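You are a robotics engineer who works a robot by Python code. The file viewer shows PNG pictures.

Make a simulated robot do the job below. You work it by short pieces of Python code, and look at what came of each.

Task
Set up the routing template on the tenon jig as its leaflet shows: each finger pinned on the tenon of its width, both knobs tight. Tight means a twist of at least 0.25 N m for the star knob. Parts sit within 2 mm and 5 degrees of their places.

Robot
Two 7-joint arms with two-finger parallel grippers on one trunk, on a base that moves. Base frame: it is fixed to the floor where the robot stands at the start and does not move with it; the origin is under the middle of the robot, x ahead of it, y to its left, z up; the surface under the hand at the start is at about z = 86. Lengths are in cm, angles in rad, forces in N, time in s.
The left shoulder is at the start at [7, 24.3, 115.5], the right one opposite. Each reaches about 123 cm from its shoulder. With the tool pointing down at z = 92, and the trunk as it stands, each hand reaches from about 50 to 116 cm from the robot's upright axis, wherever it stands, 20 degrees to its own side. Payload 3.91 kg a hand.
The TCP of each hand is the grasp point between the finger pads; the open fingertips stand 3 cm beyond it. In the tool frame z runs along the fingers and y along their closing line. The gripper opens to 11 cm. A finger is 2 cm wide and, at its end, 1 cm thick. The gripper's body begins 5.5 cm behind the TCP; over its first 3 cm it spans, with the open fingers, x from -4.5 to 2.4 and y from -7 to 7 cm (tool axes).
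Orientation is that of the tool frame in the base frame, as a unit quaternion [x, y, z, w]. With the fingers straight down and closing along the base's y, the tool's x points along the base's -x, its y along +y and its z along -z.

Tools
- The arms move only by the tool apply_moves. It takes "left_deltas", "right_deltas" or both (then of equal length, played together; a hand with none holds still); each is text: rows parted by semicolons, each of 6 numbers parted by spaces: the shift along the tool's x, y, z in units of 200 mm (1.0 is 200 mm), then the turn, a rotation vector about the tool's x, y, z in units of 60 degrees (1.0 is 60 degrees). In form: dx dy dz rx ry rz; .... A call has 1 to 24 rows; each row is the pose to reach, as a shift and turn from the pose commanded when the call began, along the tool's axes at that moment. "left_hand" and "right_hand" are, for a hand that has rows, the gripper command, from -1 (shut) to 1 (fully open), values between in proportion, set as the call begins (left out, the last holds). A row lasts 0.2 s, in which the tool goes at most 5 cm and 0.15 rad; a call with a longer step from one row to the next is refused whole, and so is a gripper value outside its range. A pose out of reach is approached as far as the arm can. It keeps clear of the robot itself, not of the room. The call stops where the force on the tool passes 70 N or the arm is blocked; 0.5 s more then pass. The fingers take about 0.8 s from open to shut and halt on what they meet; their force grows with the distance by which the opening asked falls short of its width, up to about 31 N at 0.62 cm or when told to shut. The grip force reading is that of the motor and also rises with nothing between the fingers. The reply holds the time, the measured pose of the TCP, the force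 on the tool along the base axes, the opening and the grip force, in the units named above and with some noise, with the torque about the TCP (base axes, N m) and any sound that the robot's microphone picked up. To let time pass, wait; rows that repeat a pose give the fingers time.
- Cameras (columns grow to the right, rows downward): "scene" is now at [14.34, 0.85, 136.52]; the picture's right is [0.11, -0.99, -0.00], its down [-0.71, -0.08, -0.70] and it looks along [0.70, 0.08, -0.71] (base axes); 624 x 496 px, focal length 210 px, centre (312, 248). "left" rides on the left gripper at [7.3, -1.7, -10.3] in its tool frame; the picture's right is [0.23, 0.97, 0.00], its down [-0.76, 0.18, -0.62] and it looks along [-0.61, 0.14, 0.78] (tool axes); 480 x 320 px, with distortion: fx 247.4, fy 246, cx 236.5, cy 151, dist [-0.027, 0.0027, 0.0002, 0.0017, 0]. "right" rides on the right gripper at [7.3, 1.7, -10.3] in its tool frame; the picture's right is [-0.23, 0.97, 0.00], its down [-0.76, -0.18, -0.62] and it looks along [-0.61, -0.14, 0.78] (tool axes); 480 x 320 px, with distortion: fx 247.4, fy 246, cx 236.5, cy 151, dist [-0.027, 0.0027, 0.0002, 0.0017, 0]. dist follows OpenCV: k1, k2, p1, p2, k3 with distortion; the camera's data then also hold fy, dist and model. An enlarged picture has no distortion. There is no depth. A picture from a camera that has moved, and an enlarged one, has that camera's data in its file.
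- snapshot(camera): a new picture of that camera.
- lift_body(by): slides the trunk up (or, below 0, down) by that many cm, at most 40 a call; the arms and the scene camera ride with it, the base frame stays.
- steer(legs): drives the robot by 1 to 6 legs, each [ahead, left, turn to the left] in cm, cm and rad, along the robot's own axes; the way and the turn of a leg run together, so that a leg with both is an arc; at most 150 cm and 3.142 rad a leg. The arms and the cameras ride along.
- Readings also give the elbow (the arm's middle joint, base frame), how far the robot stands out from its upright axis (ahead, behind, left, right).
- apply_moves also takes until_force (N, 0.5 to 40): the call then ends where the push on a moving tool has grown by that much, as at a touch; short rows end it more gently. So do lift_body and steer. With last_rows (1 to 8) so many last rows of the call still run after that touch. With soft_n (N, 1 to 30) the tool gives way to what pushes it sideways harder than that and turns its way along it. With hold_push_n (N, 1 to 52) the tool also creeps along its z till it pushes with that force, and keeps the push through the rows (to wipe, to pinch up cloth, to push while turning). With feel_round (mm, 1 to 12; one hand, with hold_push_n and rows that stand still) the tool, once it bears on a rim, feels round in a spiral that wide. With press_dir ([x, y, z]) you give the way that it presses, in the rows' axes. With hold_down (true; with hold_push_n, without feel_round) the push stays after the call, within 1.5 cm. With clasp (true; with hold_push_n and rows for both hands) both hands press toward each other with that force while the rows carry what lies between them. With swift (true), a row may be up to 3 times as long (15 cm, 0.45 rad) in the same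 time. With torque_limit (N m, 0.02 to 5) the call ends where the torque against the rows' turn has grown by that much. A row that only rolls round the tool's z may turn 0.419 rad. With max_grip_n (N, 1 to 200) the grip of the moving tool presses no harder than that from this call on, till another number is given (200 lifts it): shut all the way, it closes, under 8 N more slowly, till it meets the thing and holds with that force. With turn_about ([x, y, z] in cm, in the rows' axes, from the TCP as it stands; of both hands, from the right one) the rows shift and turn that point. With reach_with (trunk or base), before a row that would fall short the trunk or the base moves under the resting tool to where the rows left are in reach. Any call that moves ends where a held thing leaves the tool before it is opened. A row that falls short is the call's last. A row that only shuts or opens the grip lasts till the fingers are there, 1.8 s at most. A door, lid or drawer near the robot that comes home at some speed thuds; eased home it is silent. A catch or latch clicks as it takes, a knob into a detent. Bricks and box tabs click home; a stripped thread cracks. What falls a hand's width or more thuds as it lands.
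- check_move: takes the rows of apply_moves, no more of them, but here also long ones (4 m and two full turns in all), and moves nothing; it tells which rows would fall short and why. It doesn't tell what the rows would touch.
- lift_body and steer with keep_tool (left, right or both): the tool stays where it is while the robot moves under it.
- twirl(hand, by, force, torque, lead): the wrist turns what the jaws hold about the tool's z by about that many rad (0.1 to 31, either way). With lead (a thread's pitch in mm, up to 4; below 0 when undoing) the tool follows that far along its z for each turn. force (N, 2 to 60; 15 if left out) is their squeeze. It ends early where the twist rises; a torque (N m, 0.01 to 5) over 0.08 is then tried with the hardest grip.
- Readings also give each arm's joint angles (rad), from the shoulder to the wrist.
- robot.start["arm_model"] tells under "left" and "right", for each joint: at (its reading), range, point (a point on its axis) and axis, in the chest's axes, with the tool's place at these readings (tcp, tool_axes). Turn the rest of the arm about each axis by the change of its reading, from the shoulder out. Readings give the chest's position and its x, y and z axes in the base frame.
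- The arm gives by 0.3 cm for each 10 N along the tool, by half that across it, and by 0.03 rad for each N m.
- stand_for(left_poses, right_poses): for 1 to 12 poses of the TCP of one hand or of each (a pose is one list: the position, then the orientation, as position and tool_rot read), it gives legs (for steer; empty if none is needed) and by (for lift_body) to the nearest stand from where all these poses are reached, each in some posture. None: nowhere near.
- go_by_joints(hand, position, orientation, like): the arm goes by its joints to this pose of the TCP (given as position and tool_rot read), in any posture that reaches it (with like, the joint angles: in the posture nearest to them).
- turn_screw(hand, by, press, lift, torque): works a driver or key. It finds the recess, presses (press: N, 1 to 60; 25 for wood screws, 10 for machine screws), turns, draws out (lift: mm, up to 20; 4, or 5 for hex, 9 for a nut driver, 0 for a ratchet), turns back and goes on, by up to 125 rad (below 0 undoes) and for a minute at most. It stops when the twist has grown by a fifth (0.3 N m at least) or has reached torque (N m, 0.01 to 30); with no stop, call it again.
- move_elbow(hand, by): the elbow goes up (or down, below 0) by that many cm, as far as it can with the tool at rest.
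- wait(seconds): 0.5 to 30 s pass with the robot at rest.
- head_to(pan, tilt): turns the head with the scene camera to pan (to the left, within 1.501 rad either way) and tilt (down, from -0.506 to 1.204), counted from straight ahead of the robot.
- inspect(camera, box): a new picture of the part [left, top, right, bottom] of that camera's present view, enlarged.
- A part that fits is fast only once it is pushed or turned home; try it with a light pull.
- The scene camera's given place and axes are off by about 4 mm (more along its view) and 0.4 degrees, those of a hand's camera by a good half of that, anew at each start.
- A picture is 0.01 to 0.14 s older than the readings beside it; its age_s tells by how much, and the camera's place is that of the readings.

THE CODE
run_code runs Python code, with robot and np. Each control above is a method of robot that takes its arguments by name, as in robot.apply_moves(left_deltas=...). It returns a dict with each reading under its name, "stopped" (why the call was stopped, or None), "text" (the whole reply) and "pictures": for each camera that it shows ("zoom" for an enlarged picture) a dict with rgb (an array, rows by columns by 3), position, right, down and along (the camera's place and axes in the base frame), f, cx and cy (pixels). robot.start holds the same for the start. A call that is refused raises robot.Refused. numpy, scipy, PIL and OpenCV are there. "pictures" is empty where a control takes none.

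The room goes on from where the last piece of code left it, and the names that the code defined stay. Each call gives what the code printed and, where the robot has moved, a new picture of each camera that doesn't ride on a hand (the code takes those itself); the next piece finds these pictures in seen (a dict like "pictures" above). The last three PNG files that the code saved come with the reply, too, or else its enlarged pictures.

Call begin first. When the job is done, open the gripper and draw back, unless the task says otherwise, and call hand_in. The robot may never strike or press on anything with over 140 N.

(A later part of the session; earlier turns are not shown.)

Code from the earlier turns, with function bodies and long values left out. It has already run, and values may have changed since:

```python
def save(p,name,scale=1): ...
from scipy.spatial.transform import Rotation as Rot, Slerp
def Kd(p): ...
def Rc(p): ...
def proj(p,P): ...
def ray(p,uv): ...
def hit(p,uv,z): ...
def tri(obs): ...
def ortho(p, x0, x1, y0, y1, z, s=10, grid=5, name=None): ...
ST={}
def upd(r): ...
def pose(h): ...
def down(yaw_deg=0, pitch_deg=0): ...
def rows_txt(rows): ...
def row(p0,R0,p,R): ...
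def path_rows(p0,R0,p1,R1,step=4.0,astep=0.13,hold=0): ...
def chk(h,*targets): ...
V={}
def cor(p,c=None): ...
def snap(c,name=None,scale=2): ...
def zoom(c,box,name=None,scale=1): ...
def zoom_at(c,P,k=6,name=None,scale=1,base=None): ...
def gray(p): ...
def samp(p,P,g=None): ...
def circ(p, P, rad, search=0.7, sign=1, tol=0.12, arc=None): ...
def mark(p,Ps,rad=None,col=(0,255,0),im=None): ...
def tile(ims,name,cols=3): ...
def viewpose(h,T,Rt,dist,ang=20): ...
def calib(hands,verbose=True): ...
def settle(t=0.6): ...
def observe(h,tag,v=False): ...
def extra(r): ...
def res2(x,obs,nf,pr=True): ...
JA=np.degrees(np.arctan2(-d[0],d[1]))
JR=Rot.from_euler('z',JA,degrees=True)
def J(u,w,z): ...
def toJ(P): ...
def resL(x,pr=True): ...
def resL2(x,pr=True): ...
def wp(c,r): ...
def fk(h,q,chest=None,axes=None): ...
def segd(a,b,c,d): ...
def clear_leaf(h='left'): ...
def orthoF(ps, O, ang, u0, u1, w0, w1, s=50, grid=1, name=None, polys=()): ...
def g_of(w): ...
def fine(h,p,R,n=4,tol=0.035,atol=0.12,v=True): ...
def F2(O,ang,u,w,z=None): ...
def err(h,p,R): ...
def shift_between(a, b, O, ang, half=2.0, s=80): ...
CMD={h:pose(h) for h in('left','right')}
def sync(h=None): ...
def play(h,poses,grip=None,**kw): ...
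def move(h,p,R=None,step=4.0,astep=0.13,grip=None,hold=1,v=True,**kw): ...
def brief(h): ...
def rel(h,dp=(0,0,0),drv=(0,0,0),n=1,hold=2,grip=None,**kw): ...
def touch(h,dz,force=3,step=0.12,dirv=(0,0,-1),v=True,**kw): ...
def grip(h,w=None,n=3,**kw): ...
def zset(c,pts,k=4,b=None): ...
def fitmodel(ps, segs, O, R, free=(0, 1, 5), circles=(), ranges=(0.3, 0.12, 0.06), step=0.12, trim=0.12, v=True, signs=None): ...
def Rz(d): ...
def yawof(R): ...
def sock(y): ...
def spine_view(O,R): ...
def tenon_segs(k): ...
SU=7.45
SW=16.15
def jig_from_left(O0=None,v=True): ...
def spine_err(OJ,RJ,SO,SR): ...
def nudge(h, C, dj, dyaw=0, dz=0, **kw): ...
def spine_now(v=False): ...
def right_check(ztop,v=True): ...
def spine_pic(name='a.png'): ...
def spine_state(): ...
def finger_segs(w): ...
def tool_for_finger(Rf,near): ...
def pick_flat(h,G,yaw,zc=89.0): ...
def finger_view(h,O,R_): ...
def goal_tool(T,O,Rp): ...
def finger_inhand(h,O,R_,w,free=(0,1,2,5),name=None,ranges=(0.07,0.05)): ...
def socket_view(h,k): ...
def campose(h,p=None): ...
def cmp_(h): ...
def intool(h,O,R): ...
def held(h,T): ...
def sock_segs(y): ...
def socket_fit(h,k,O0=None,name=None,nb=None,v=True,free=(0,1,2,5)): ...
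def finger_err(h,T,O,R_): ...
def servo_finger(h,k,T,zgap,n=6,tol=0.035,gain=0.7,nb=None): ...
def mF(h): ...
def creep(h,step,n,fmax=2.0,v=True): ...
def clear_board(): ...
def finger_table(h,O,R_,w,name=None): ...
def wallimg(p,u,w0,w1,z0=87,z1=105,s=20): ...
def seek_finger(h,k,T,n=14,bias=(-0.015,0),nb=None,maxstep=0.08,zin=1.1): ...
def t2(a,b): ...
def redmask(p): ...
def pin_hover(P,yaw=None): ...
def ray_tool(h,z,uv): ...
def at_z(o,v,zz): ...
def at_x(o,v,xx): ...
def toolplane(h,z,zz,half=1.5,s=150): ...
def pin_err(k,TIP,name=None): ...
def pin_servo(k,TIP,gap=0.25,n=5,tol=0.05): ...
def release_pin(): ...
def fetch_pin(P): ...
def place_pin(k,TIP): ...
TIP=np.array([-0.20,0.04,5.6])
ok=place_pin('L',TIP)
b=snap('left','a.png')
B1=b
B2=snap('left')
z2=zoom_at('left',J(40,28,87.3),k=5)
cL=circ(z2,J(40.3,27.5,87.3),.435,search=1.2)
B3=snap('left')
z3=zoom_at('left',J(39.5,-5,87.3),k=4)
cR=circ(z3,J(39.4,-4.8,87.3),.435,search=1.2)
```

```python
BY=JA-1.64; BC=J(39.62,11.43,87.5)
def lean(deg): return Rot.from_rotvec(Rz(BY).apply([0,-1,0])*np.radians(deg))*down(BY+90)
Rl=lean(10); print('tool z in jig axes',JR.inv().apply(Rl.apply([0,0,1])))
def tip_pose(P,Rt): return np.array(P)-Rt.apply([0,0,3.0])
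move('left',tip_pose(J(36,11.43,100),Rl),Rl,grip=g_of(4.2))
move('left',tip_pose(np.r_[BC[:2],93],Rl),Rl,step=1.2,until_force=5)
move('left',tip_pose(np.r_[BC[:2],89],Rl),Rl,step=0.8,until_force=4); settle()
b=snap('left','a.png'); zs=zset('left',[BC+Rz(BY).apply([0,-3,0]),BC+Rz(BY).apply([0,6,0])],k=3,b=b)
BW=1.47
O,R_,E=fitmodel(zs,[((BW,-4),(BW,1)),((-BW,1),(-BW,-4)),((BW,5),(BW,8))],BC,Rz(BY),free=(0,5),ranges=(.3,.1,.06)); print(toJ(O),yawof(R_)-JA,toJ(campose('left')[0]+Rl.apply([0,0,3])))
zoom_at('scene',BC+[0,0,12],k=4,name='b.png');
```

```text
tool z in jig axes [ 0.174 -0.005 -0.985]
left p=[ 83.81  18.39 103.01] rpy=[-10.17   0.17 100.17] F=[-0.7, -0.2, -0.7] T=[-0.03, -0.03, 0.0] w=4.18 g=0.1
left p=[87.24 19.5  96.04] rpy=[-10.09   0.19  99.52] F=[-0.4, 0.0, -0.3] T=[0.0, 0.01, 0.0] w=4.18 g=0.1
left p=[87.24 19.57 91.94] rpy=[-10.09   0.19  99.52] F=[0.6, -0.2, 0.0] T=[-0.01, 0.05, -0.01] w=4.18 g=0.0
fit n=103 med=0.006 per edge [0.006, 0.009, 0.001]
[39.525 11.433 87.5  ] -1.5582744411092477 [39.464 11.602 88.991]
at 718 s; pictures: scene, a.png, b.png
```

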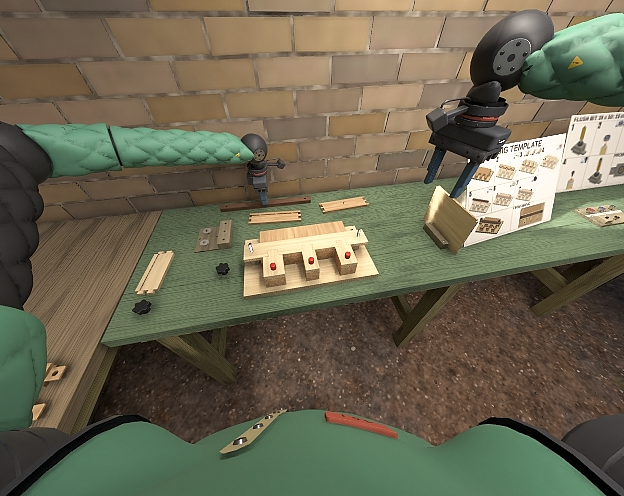

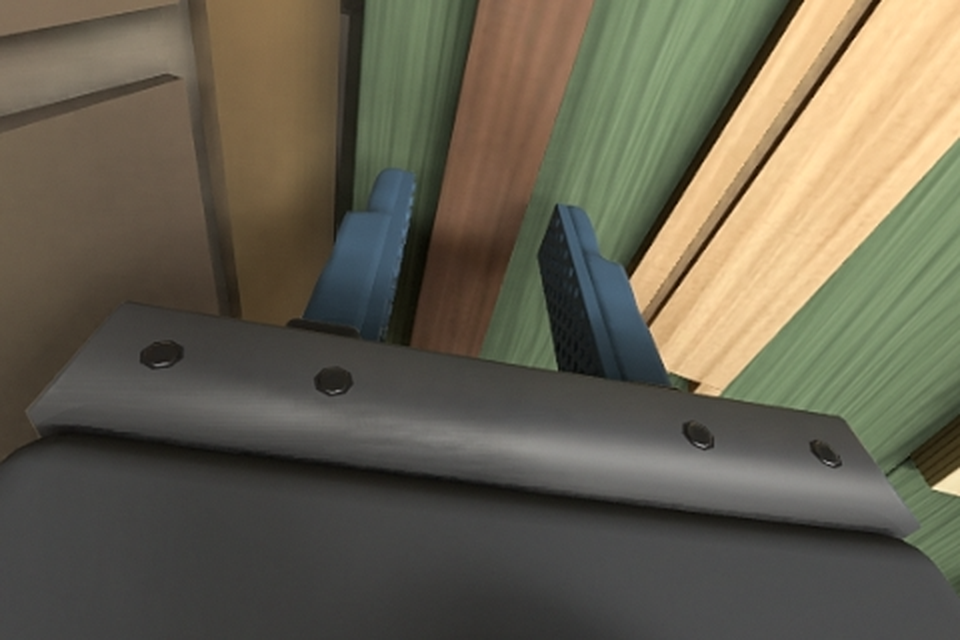

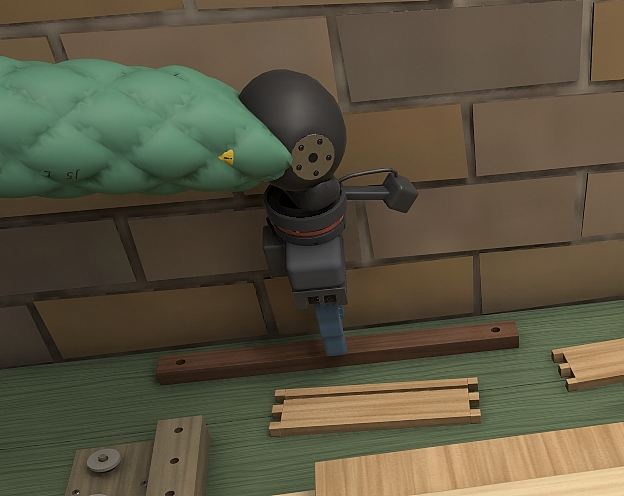

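```python
touch('left',2.25,force=4,step=0.15)
grip('left',3.7,n=3)
u=Rz(BY).apply([1,0,0])
rel('left',-u*2.05,n=12,until_force=8); print(brief('left'))
tp=CMD['left'][0]+CMD['left'][1].apply([0,0,3]); print(toJ(tp))
ps=[(tip_pose(tp+u*0.3*t,lean(10*(1-t))),lean(10*(1-t))) for t in np.linspace(0,1,9)[1:]]
play('left',ps+ps[-1:],until_force=6); print(brief('left')); settle()
b=snap('left','a.png'); BC2=BC-u*1.8; zs=zset('left',[BC2+Rz(BY).apply([0,-3,0]),BC2+Rz(BY).apply([0,6,0])],k=3,b=b)
O,R_,E=fitmodel(zs,[((BW,-5),(BW,-1.5)),((-BW,-1.5),(-BW,-5)),((BW,4),(BW,6)),((-BW,6),(-BW,4))],BC2,Rz(BY),free=(0,5),ranges=(.4,.1,.06)); print(toJ(O),yawof(R_)-JA,toJ(campose('left')[0]))
```

```text
touch left p=[87.2  19.65 89.65] rpy=[-10.09   0.19  99.52] F=[0.4, 0.9, -0.1] T=[0.04, -0.02, 0.0] w=4.18 g=0.1
grip left p=[87.33 19.64 89.57] rpy=[-10.01   0.09  99.44] F=[0.5, -0.4, -0.2] T=[-0.03, -0.02, 0.02] w=3.66 g=0.1 []
left p=[85.17 19.35 89.63] rpy=[-10.01   0.09  99.44] F=[0.4, -0.3, 0.5] T=[0.02, 0.0, -0.01] w=3.70 g=0.1
[37.554 11.498 86.746]
left p=[86.1  19.4  89.76] rpy=[-0.18 -0.15 99.98] F=[-1.0, -0.4, 0.0] T=[-0.01, 0.0, 0.01] w=3.70 g=0.1
fit n=81 med=0.003 per edge [0.001, 0.001, -0.01, -0.014]
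[37.715 11.485 87.5  ] -1.500115209125262 [37.946 11.692 89.52 ]
at 728 s; pictures: scene, a.png
```

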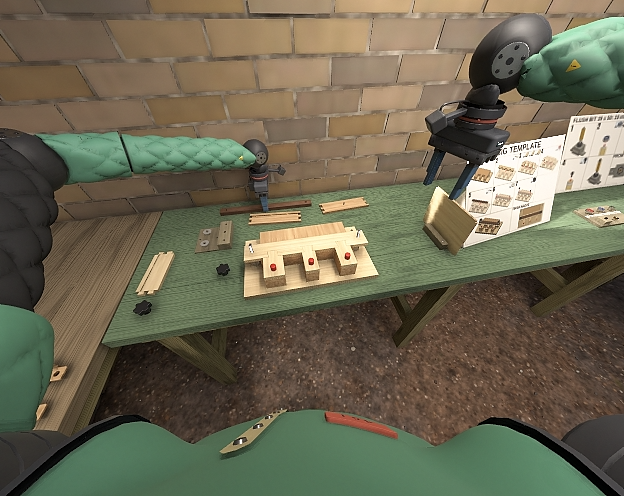

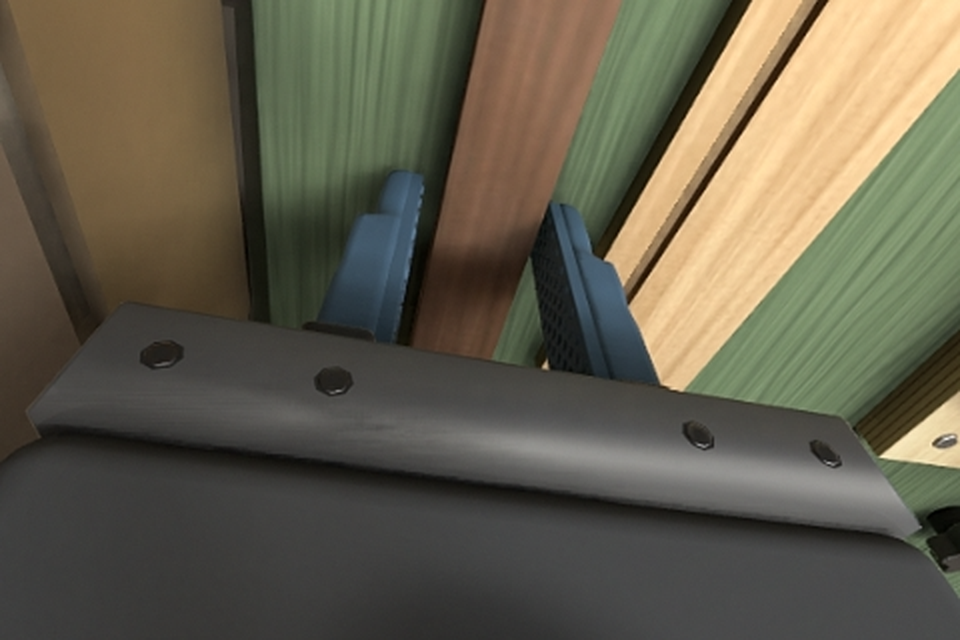

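```python
rel('left',-u*0.2); touch('left',1.0,force=3); rel('left',[0,0,0.15]); grip('left',None,n=5); zg=campose('left')[0][2]; print(zg)
BT=intool('left',O,R_); BT=(np.array([BT[0][0],0,zg-87.35]),BT[1]); print(BT[0])
rel('left',np.array([0,0,4])-u*0.5,n=5); settle(); print(brief('left'),mF('left'))
move('left',J(30,9,103),step=2.5)
move('left',J(SU,0.2,103),down(JA+90),step=3); move('left',J(SU,0.2,100.1),step=1,until_force=4); settle()
Rt=down(JA,17); T=J(SU,-SW,98); pv=viewpose('right',T,Rt,30,17)+JR.apply([0,-1.7,0])
move('right',pv,Rt,grip=-1); settle()
z=zoom_at('right',J(SU,-SW,97),name='a.png',scale=2); print(toJ(z['position']))
snap('right','b.png');
```

```text
touch left p=[85.96 19.4  88.98] rpy=[-0.01 -0.16 99.82] F=[-0.2, -1.2, 1.4] T=[-0.01, 0.03, 0.0] w=3.69 g=0.7 STOP: stopped in row 9 (left hand): the force on the tool changed by as much as was asked; the c
grip left p=[85.76 19.56 89.1 ] rpy=[-0.1  -0.24 99.82] F=[0.2, 0.1, 0.1] T=[0.02, 0.02, -0.03] w=2.92 g=31.4 []
89.02580519215613
[0.382 0.    1.676]
left p=[85.19 19.38 92.93] rpy=[-0.1  -0.24 99.82] F=[0.4, -0.9, -1.0] T=[0.02, -0.03, 0.01] w=2.92 g=30.9 [-0.07 -0.03 -1.22]
left p=[ 78.83  15.44 103.  ] rpy=[-0.1  -0.24 99.82] F=[0.1, 0.2, -1.2] T=[-0.03, -0.03, -0.01] w=2.92 g=31.2
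left p=[ 58.67   2.19 103.12] rpy=[ -0.11  -0.23 101.77] F=[-0.6, -0.2, -1.0] T=[0.03, 0.04, 0.01] w=2.92 g=31.8
left p=[ 58.62   2.34 100.09] rpy=[  0.06  -0.25 101.61] F=[-0.4, 0.4, -1.1] T=[0.01, -0.02, -0.03] w=2.92 g=30.5
right p=[ 65.8  -14.79 115.59] rpy=[ 0.17 17.09 11.17] F=[0.3, 0.3, -0.1] T=[0.0, -0.01, 0.01] w=0.01 g=24.3
[  7.28  -16.351 127.948]
at 745 s; pictures: scene, a.png, b.png
```

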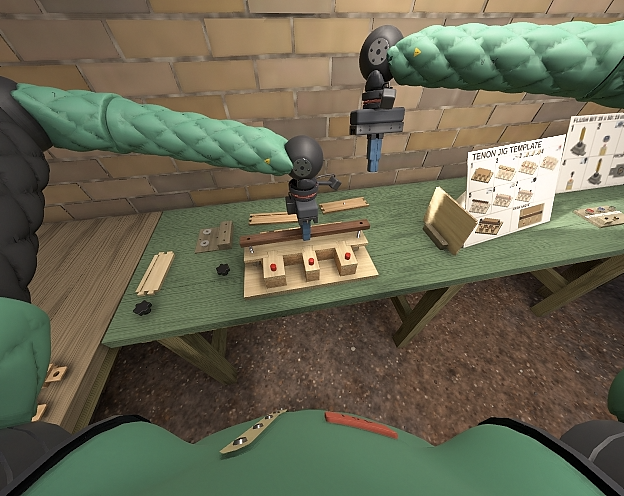

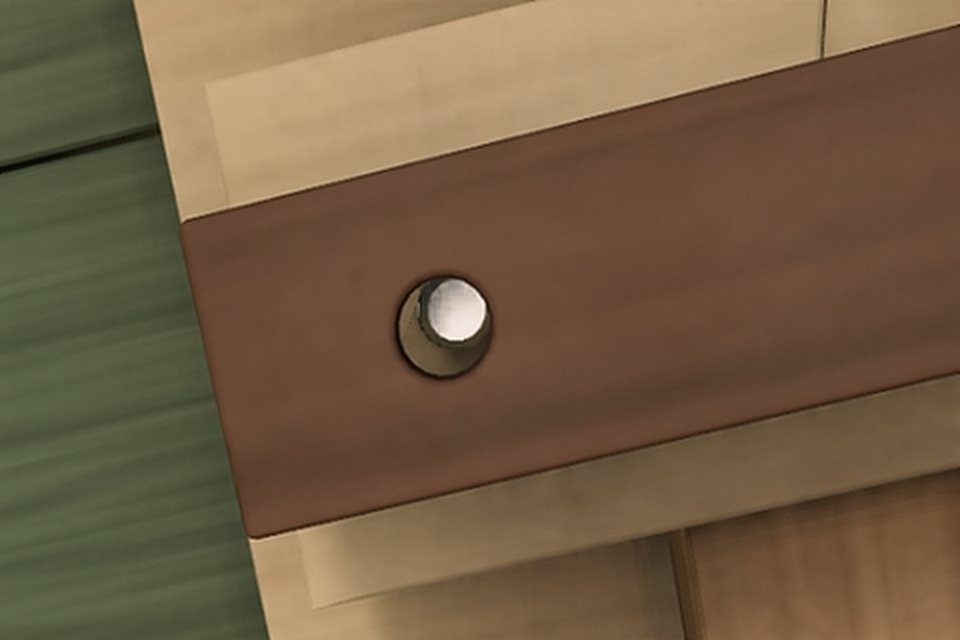

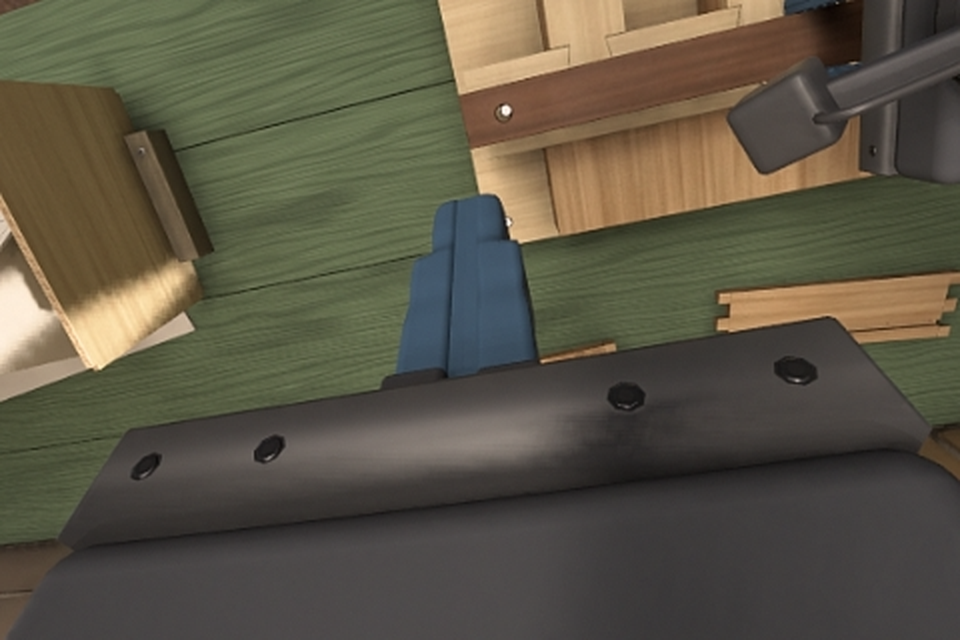

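```python
def bar_state(v=False):
    p,Rt_=campose('left'); zt=p[2]-1.55; C=p+Rt_.apply([0.2,0,1.55])
    z=zoom_at('right',J(SU,-SW,97))
    cs=circ(z,J(SU,-SW,96.25),0.29,search=.4,sign=-1,tol=.05)
    zz=[z]+zset('right',[J(SU,-9,zt),J(SU,-3,zt),J(17,-10,91.8),J(17,-2,91.8),J(17,6,91.8)],k=4)
    O1,R1,_=fitmodel(zz,[((BW,-18),(BW,-6)),((-BW,-2),(-BW,-18))],J(SU,0,zt),JR,free=(0,5),ranges=(.5,.15,.06),v=v)
    O1,R1,_=fitmodel([z],[((-1.2,-18.42),(1.2,-18.42))],O1,R1,free=(1,),ranges=(.6,.15,.06),v=v)
    ch=circ(z,O1+R1.apply([0,-SW,0]),0.475,search=.08,sign=0,tol=.04)
    O2,R2,_=fitmodel(zz,[((0,-13),(0,6))],J(17,0,91.8),JR,free=(0,5),ranges=(.5,.15,.06),v=v)
    eR=JR.inv().apply(ch[0]-cs[0])[:2]; e2=JR.inv().apply(O1+R1.apply([0,-SW,0])-cs[0])[:2]; dy=yawof(R1)-yawof(R2)
    cu=eR[0]-np.radians(dy)*SW; eL=eR[0]-np.radians(dy)*2*SW
    print('R',eR,'(edges',e2,') r',ch[1],'centre u %.3f L u %.3f dyaw %.2f z %.2f'%(cu,eL,dy,p[2]),mF('left'),ST['left_wrist_torque']); return C,cu,eL,eR,dy,z
for i in range(6):
    C,cu,eL,eR,dy,z=bar_state(i==0)
    if max(abs(eL),abs(eR[0]),abs(eR[1]))<0.07 and i>0: break
    nudge('left',C,[-cu*.6,-eR[1]*.6],-dy*.5,-0.4 if i==0 else 0); settle()
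save(z,'a.png',2)
```

```text
fit n=357 med=0.020 per edge [0.02, 0.019]
fit n=18 med=0.005 per edge [-0.001]
fit n=302 med=0.006 per edge [0.0]
R [ 0.151 -0.127] (edges [ 0.162 -0.171] ) r 0.452 centre u -0.044 L u -0.239 dyaw 0.69 z 99.99 [-0.75 -0.32 -0.6 ] [0.0, 0.01, -0.03]
R [ 0.112 -0.113] (edges [ 0.09 -0.09] ) r 0.428 centre u 0.038 L u -0.036 dyaw 0.26 z 99.74 [ 0.23 -0.06 -1.1 ] [0.04, 0.0, -0.01]
R [0.022 0.041] (edges [0.038 0.039] ) r 0.462 centre u -0.077 L u -0.176 dyaw 0.35 z 99.66 [-0.02  0.21 -0.96] [0.03, 0.0, -0.01]
R [-0.154 -0.018] (edges [-0.133  0.02 ] ) r 0.427 centre u -0.030 L u 0.093 dyaw -0.44 z 99.66 [ 0.02 -0.01 -1.14] [0.01, 0.02, 0.03]
R [0.065 0.013] (edges [ 0.106 -0.006] ) r 0.487 centre u -0.028 L u -0.121 dyaw 0.33 z 99.59 [-0.32 -0.16 -1.05] [-0.01, -0.02, -0.01]
R [0.211 0.01 ] (edges [ 0.226 -0.021] ) r 0.463 centre u 0.106 L u 0.001 dyaw 0.37 z 99.59 [-0.32 -0.08 -0.92] [-0.01, 0.01, 0.0]
at 753 s; pictures: scene, a.png
```

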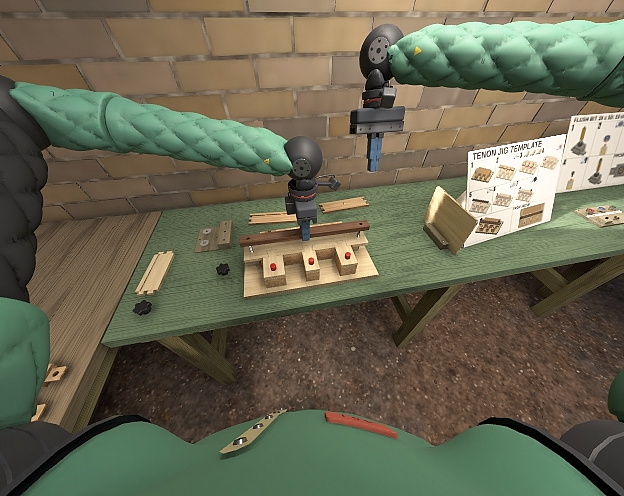

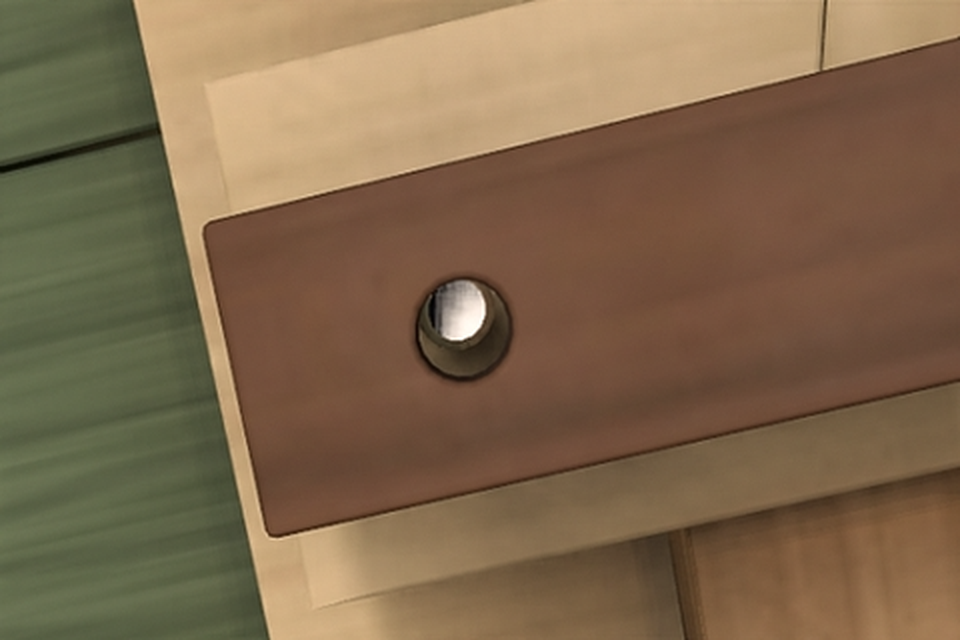

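```python
for i in range(5):
    C,cu,eL,eR,dy,z=bar_state()
    if max(np.hypot(eL,eR[1]),np.hypot(*eR))<0.13: break
    nudge('left',C,[-cu*.6,-eR[1]*.6],-np.sign(dy)*0.08 if abs(dy)>0.3 else 0); settle()
for i in range(8):
    rel('left',[0,0,-0.12],hold=4); F=mF('left'); T=ST['left_wrist_torque']; print('%.2f'%campose('left')[0][2],F,T)
    if F[2]>1.0 or abs(T[0])>0.15: break
C,cu,eL,eR,dy,z=bar_state(); spine_pic()
```

```text
R [-0.019 -0.003] (edges [-0.007 -0.036] ) r 0.46 centre u 0.017 L u 0.054 dyaw -0.13 z 99.61 [ 0.05 -0.01 -1.38] [0.01, 0.01, 0.01]
99.41 [-0.08 -0.02 -1.25] [-0.02, 0.05, -0.01]
99.58 [ 0.17 -0.17 -1.42] [0.01, 0.0, 0.01]
99.46 [-0.09 -0.11 -1.2 ] [0.03, 0.0, 0.01]
99.45 [ 0.12 -0.16 -1.13] [-0.03, 0.0, -0.01]
99.06 [ 0.2  -0.29 -0.91] [-0.02, 0.01, 0.01]
99.08 [ 0.19  0.03 -1.18] [0.02, 0.02, -0.02]
99.02 [-0.03  0.43 -0.69] [0.01, 0.02, 0.05]
98.98 [-0.46  1.68  0.33] [0.07, 0.02, 0.07]
R [ 0.006 -0.147] (edges [-0.038 -0.095] ) r 0.423 centre u 0.082 L u 0.158 dyaw -0.27 z 98.98 [-0.46  1.68  0.33] [0.07, 0.02, 0.07]
at 762 s; pictures: scene, a.png
```

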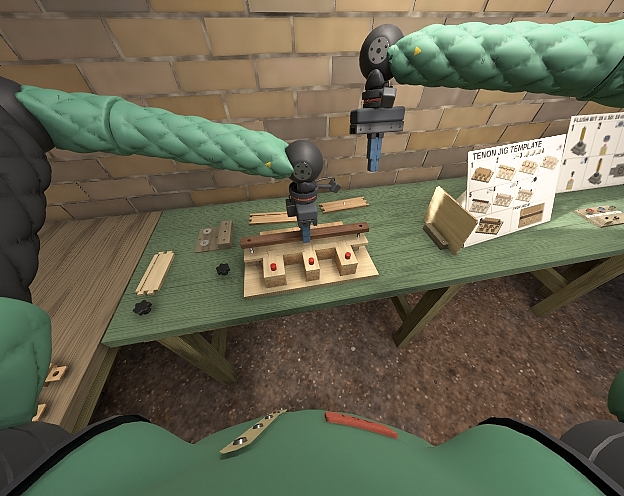

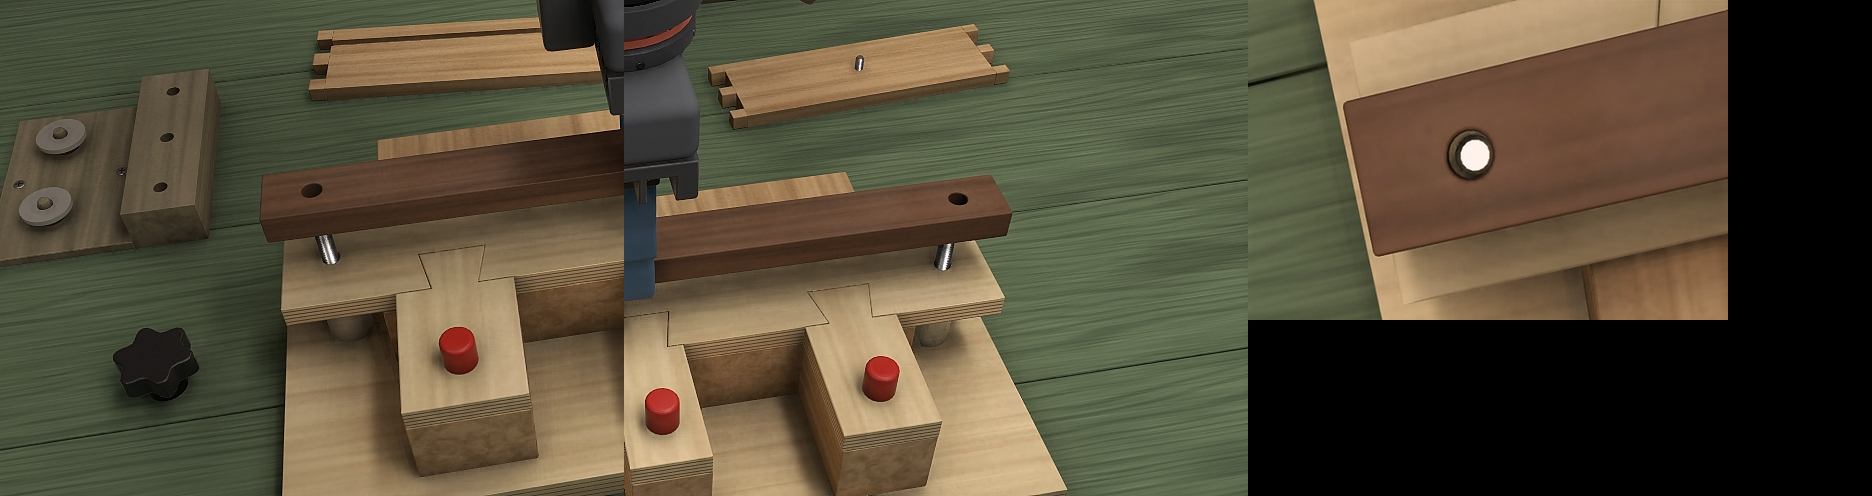

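```python
nudge('left',C,[-0.04,0.07]);
def comply_down(h,step,n,fz=4,tx=0.2,zstop=None,k=0.02):
    F=np.zeros(3)
    for i in range(n):
        d=np.r_[np.clip(F[:2]*k,-.08,.08)*(abs(F[:2])>0.8),-step]
        rel(h,d,hold=4); F=mF(h); T=ST[h+'_wrist_torque']; z=campose(h)[0][2]; print('%.2f'%z,F,T)
        if F[2]>fz or abs(T[0])>tx or (zstop and z<zstop): break
comply_down('left',0.15,6,fz=2)
spine_pic()
```

```text
98.70 [ 0.8   0.39 -0.91] [0.04, -0.03, 0.14]
98.43 [ 2.49  0.68 -0.5 ] [-0.02, -0.13, 0.27]
98.31 [3.23 0.49 0.19] [-0.06, -0.11, 0.21]
98.18 [-0.88  0.83 -1.06] [0.0, 0.01, 0.03]
98.02 [-3.1   2.12  0.44] [0.14, 0.08, 0.3]
97.97 [-1.56  1.99 -0.12] [0.15, 0.04, 0.17]
at 770 s; pictures: scene, a.png
```

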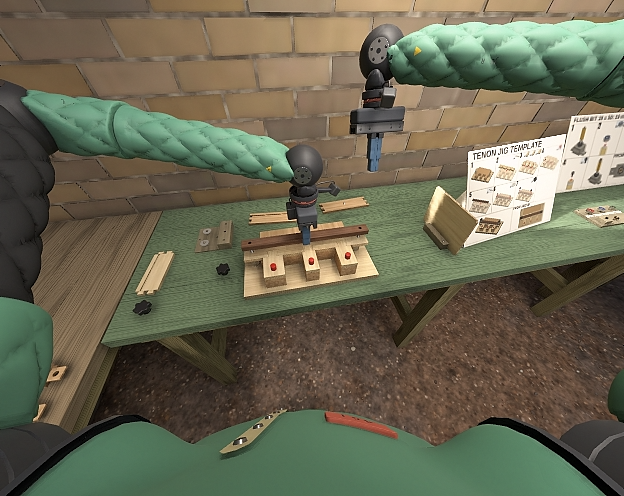

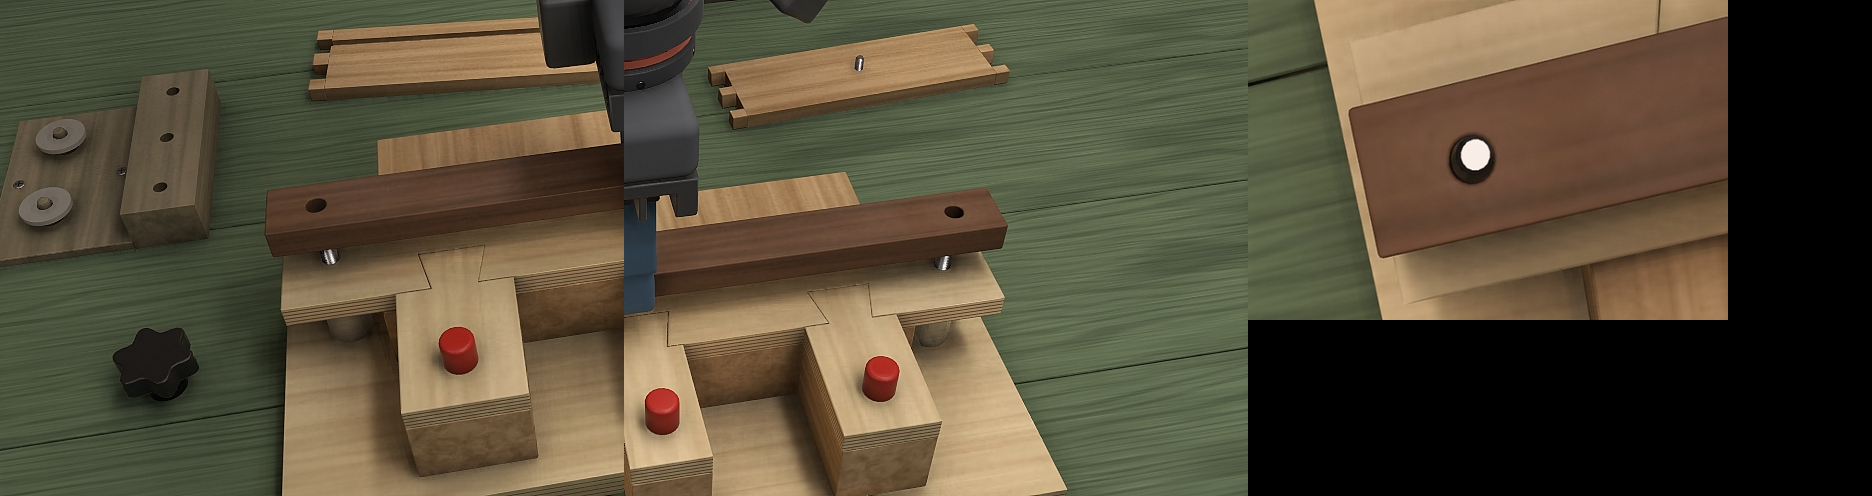

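```python
rel('left',[0,0,0],[0,0,0.25]); comply_down('left',0.2,14,fz=5,tx=0.5,k=0.012)
spine_pic(); print(brief('left'))
```

```text
97.75 [-0.93  0.25 -0.95] [0.09, 0.05, 0.17]
97.48 [-1.13 -0.23 -0.67] [0.07, 0.07, 0.17]
97.36 [ 0.13 -0.16 -1.11] [0.03, 0.01, -0.18]
97.24 [-0.46 -0.11 -1.02] [0.01, 0.0, -0.1]
96.89 [-0.44 -0.05 -0.91] [0.02, 0.0, -0.04]
96.77 [-0.61 -0.03 -1.41] [0.03, 0.01, -0.06]
96.47 [-0.69  2.01 -1.35] [0.04, 0.02, 0.02]
96.36 [-0.11  0.21 -1.01] [-0.01, 0.01, 0.03]
96.10 [-0.29  0.1  -1.31] [-0.03, 0.02, -0.01]
96.00 [-0.13  0.04 -0.37] [0.2, 0.05, -0.03]
95.96 [ 1.71 -0.74  5.61] [0.13, -0.08, -0.04]
left p=[58.64  2.52 96.12] rpy=[  0.16  -0.02 101.03] F=[2.1, -2.2, 5.5] T=[0.13, -0.08, -0.04] w=2.92 g=30.6
at 783 s; pictures: scene, a.png
```

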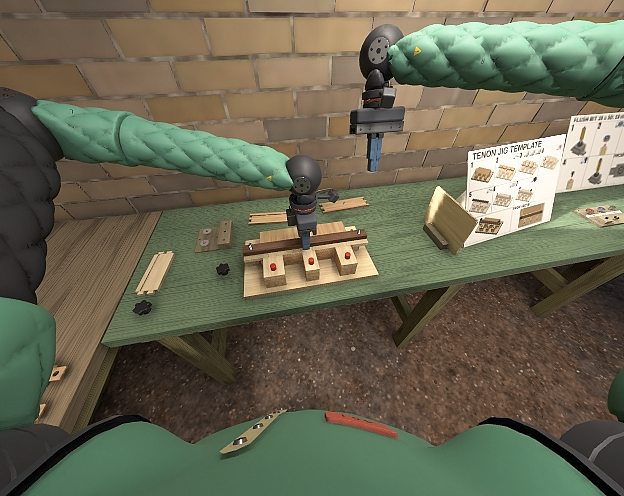

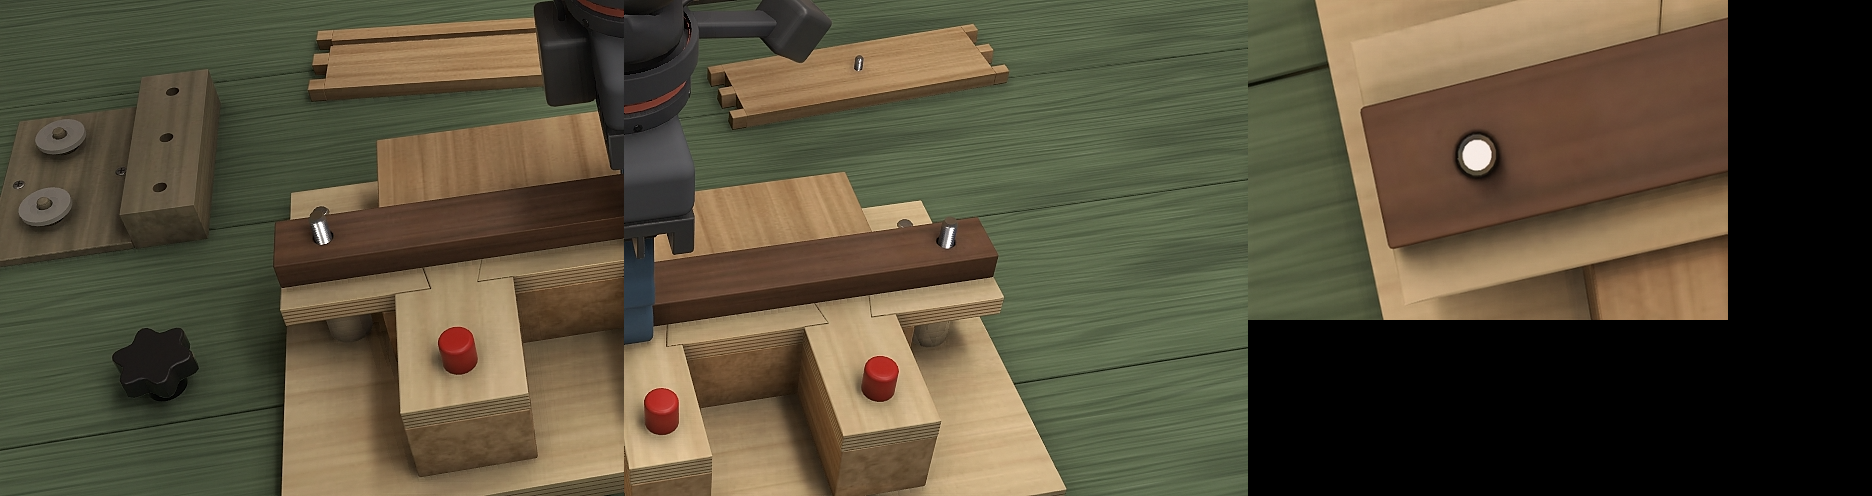

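```python
rel('left',[0,0,0.12]); grip('left',4.6,n=4); rel('left',[0,0,11],n=5)
move('right',[52,-34,120],down(-40))
W0=np.array([64.67,37.06,87.7]); W1=np.array([70.45,38.2,87.7])
move('left',[60,25,106],down(JA+40),v=False)
move('left',[W0[0],W0[1],100],down(JA),grip=g_of(4.0)); settle(); za=zoom_at('left',W0,k=6); ca=circ(za,W0,1.38,search=.4,sign=-1); print(ca)
move('left',[W0[0],W0[1],92.3],step=1.5,until_force=4); settle(); zb=zoom_at('left',W0,k=4,name='a.png',scale=2); cb=circ(zb,W0,1.38,search=.4,sign=-1); print(cb,campose('left')[0])
zoom_at('scene',W0+[2,0,1],name='b.png',scale=1.5);
```

```text
grip left p=[58.54  2.4  96.03] rpy=[  0.34   0.13 101.03] F=[0.0, -0.3, 0.6] T=[0.0, -0.01, 0.03] w=4.62 g=0.0 []
right p=[ 51.76 -34.17 120.04] rpy=[ -0.04   0.11 -39.99] F=[0.0, -0.8, 0.0] T=[-0.01, -0.01, -0.02] w=0.01 g=24.4
left p=[64.76 37.23 99.81] rpy=[-0.22  0.14 11.59] F=[0.2, -0.6, 0.2] T=[-0.03, 0.02, -0.01] w=4.03 g=0.0
(array([64.679, 37.034, 87.7  ]), np.float64(1.387), 0.0038, 8.5)
left p=[64.74 37.18 92.3 ] rpy=[ 0.    0.   11.82] F=[-0.2, 0.0, -0.3] T=[0.02, -0.01, 0.01] w=4.03 g=0.1
(array([64.681, 37.114, 87.7  ]), np.float64(1.421), 0.0167, 6.3) [64.661 37.201 92.363]
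at 798 s; pictures: scene, a.png, b.png
```

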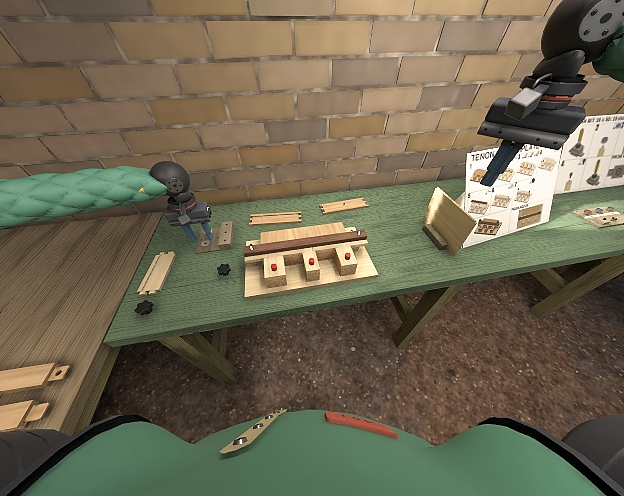

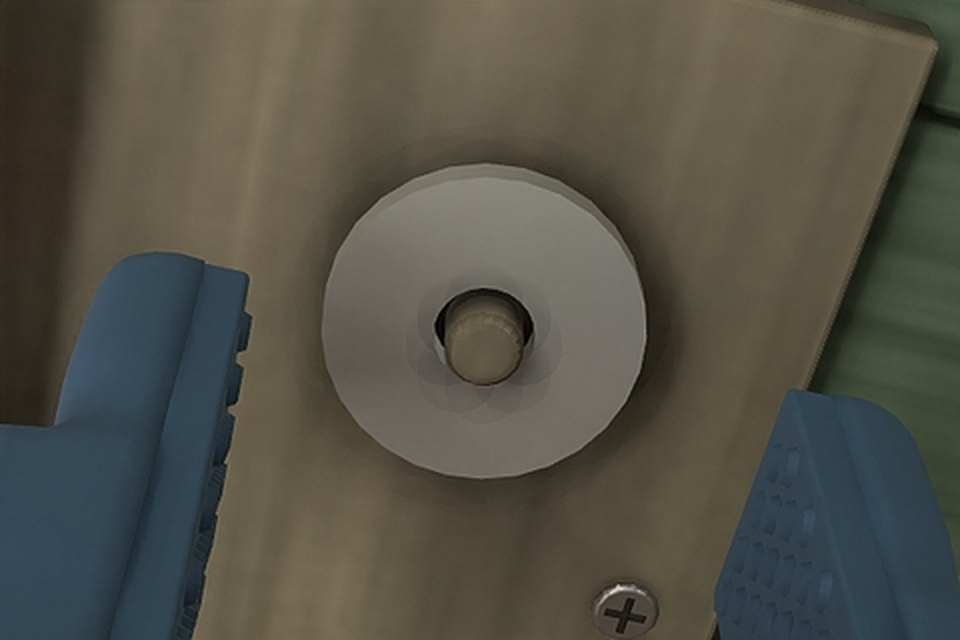

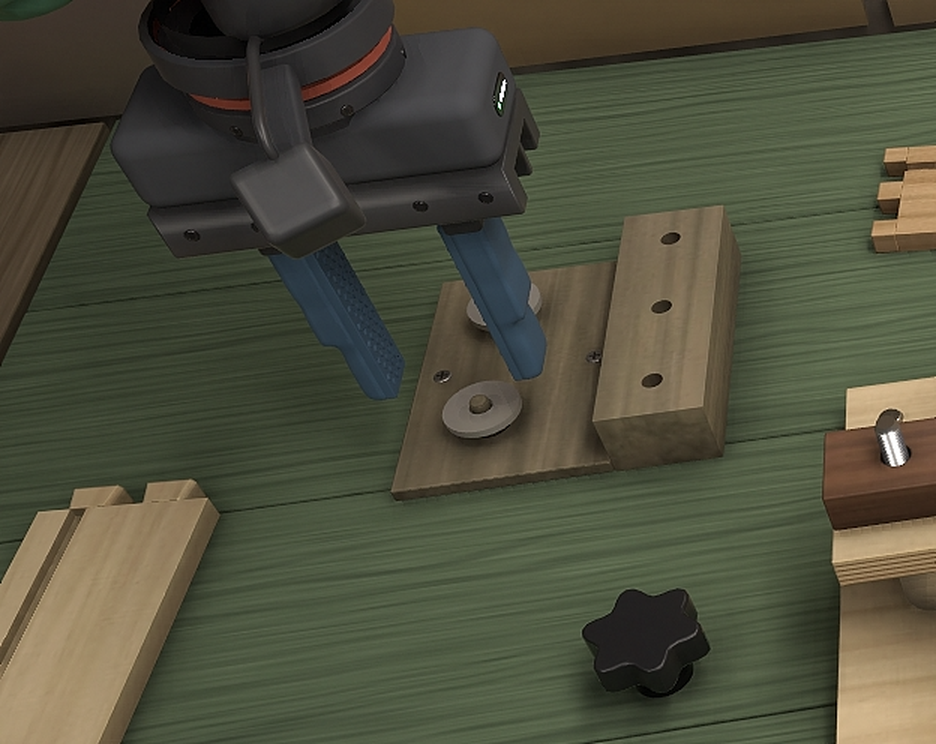

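```python
def washer_center(P,k=4):
    z=zoom_at('left',P,k=k); yw=yawof(campose('left',z)[1])
    c=circ(z,P,1.39,search=.45,sign=0,tol=.06,arc=(yw+80,yw+280)); return c,z
def fetch_washer(P):
    c,z=washer_center(P); p=campose('left',z)[0]; e=JR.inv().apply(p-c[0]); print('tool-washer',e,c[1:])
    nudge('left',p,-np.clip(e[:2],-.4,.4)*0.8); touch('left',CMD['left'][0][2]-90.4,force=4,step=0.2)
    if not ST['stopped']: touch('left',1.3,force=3)
    zt=campose('left')[0][2]; print('tray touch',zt); assert 89.1<zt<90.1
    rel('left',[0,0,0.28]); grip('left',None,n=6,max_grip_n=15); zg=campose('left')[0][2]; print(zg)
    rel('left',[0,0,2.5],n=10,until_force=8); settle(); print(brief('left'))
    return zt,zg
zt,zg=fetch_washer(W0)
z=zoom('left',[195,50,285,140],'a.png',2); zoom_at('scene',W0+[1,0,3],name='b.png',scale=1.5);
```

```text
tool-washer [-0.052  0.083  4.663] (np.float64(1.386), 0.0004, 7.1)
touch left p=[64.7  36.96 90.42] rpy=[-0.01 -0.11 11.82] F=[0.0, 1.0, -0.3] T=[0.01, 0.0, 0.01] w=4.03 g=0.1
touch left p=[64.77 36.98 89.62] rpy=[-0.01 -0.11 11.82] F=[0.1, -0.7, 0.4] T=[0.04, 0.0, -0.01] w=4.03 g=0.0 STOP: stopped in row 10 (left hand): the force on the tool changed by as much as was asked; the 
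tray touch 89.48658202594697
grip left p=[64.72 36.98 89.82] rpy=[ 0.01  0.11 11.36] F=[0.6, 0.5, 2.1] T=[0.03, 0.03, 0.02] w=2.72 g=13.7 []
89.85853189361428
left p=[64.62 37.17 92.18] rpy=[-0.1   0.13 11.36] F=[0.2, -0.8, -0.8] T=[0.03, -0.01, -0.01] w=2.72 g=13.3
at 810 s; pictures: scene, a.png, b.png
```

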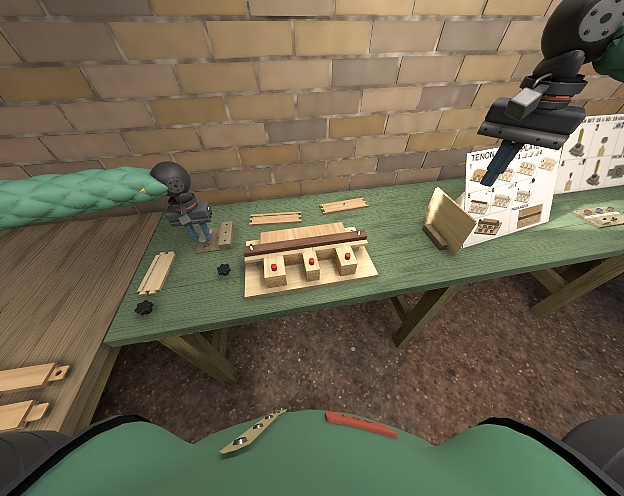

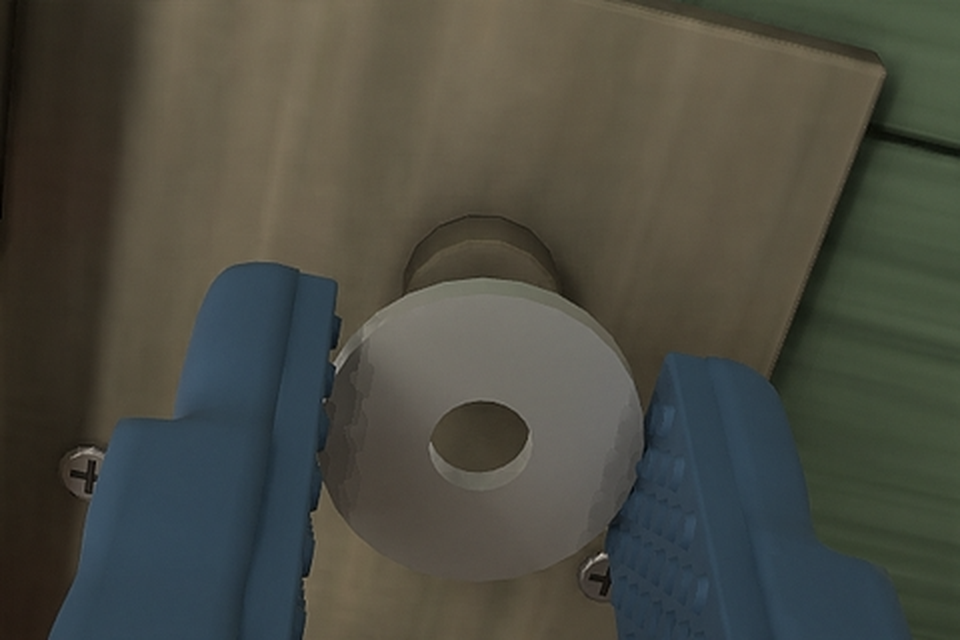

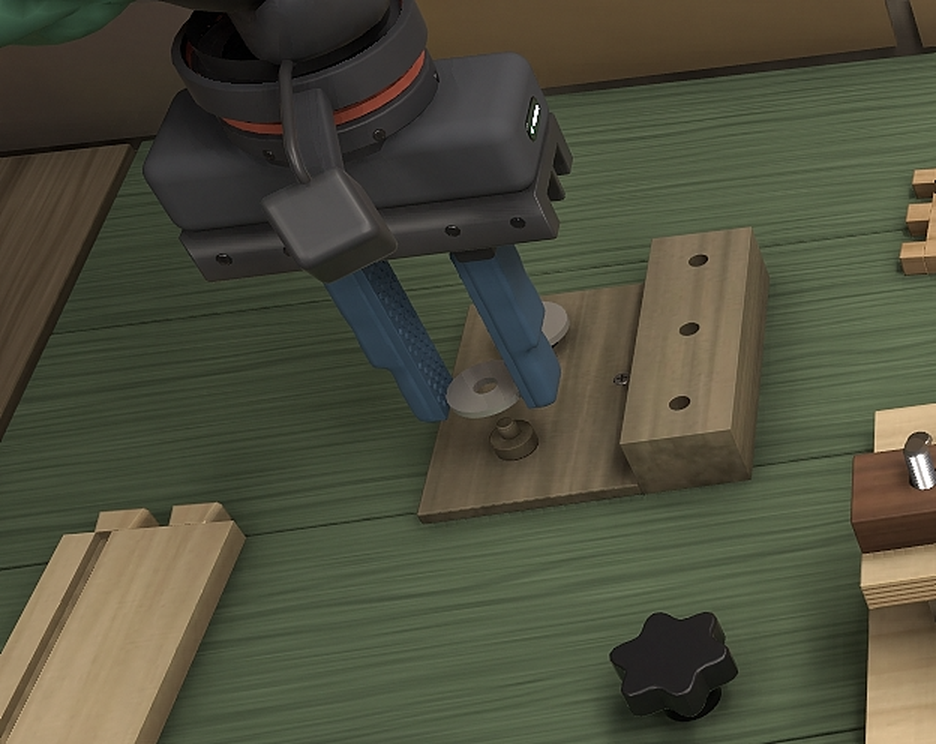

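```python
def washer_inhand():
    z=zoom('left',[195,50,285,140]); p,Rt_=campose('left',z); yw=yawof(Rt_); O=p+Rt_.apply([0,0,2.2])
    c=circ(z,O,1.387,search=.4,sign=0,tol=.06,arc=(yw+125,yw+235)); O=c[0]
    O,R_,E=fitmodel([z],[],O,Rz(yw),circles=[((0,0),1.387),((0,0),0.43)],free=(0,1,2),ranges=(.09,.05))
    T=Rt_.inv().apply(O-p); print('washer in tool',T); return T,orthoF(z,O,yw,-2,2,-2,2,s=110,grid=0,polys=[E])
WT,im=washer_inhand()
def stud_top(s_,name=None,zt=96.2):
    P=J(SU,s_*SW,zt); z=zoom_at('left',P,k=6); c=circ(z,P,0.292,search=.45,sign=0,tol=.04); print('stud',toJ(c[0]),c[1:])
    return c[0],orthoF(z,c[0],JA,-2,2,-2,2,s=110,grid=0,polys=[[c[0]+.292*np.array([np.cos(a),np.sin(a),0]) for a in np.linspace(0,6.28,20)]])
p=CMD['left'][0]; move('left',[p[0],p[1],104],step=3,v=False)
move('left',J(SU+3.5,-SW,103),down(JA)); move('left',J(SU+3.5,-SW,100.2),step=1); settle()
S,im2=stud_top(-1)
tile([im,im2],'a.png')
move('left',S+[0,0,0.3+0.5]-down(JA).apply(WT),step=1); settle()
z=zoom('left',[195,50,285,140],'b.png',2); p,Rt_=campose('left'); print(JR.inv().apply(p+Rt_.apply(WT)-S))
```

```text
fit n=60 med=0.006 per edge [-0.001, 0.003]
washer in tool [-0.018  0.005  2.222]
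left p=[ 65.61 -13.2  102.85] rpy=[-0.1   0.13 11.36] F=[0.2, 0.1, 0.1] T=[0.0, -0.01, -0.01] w=2.72 g=13.3
left p=[ 65.3  -13.16  99.99] rpy=[ 0.01  0.11 11.36] F=[-0.1, 0.1, 0.5] T=[-0.04, 0.03, 0.0] w=2.72 g=13.2
stud [  6.958 -16.292  96.2  ] (np.float64(0.248), 0.0147, 6.4)
left p=[ 61.06 -14.13  99.18] rpy=[ 0.01  0.11 11.36] F=[-1.0, -0.1, 0.0] T=[0.05, -0.01, -0.03] w=2.72 g=14.0
[-0.215  0.052  0.672]
at 818 s; pictures: scene, a.png, b.png
```

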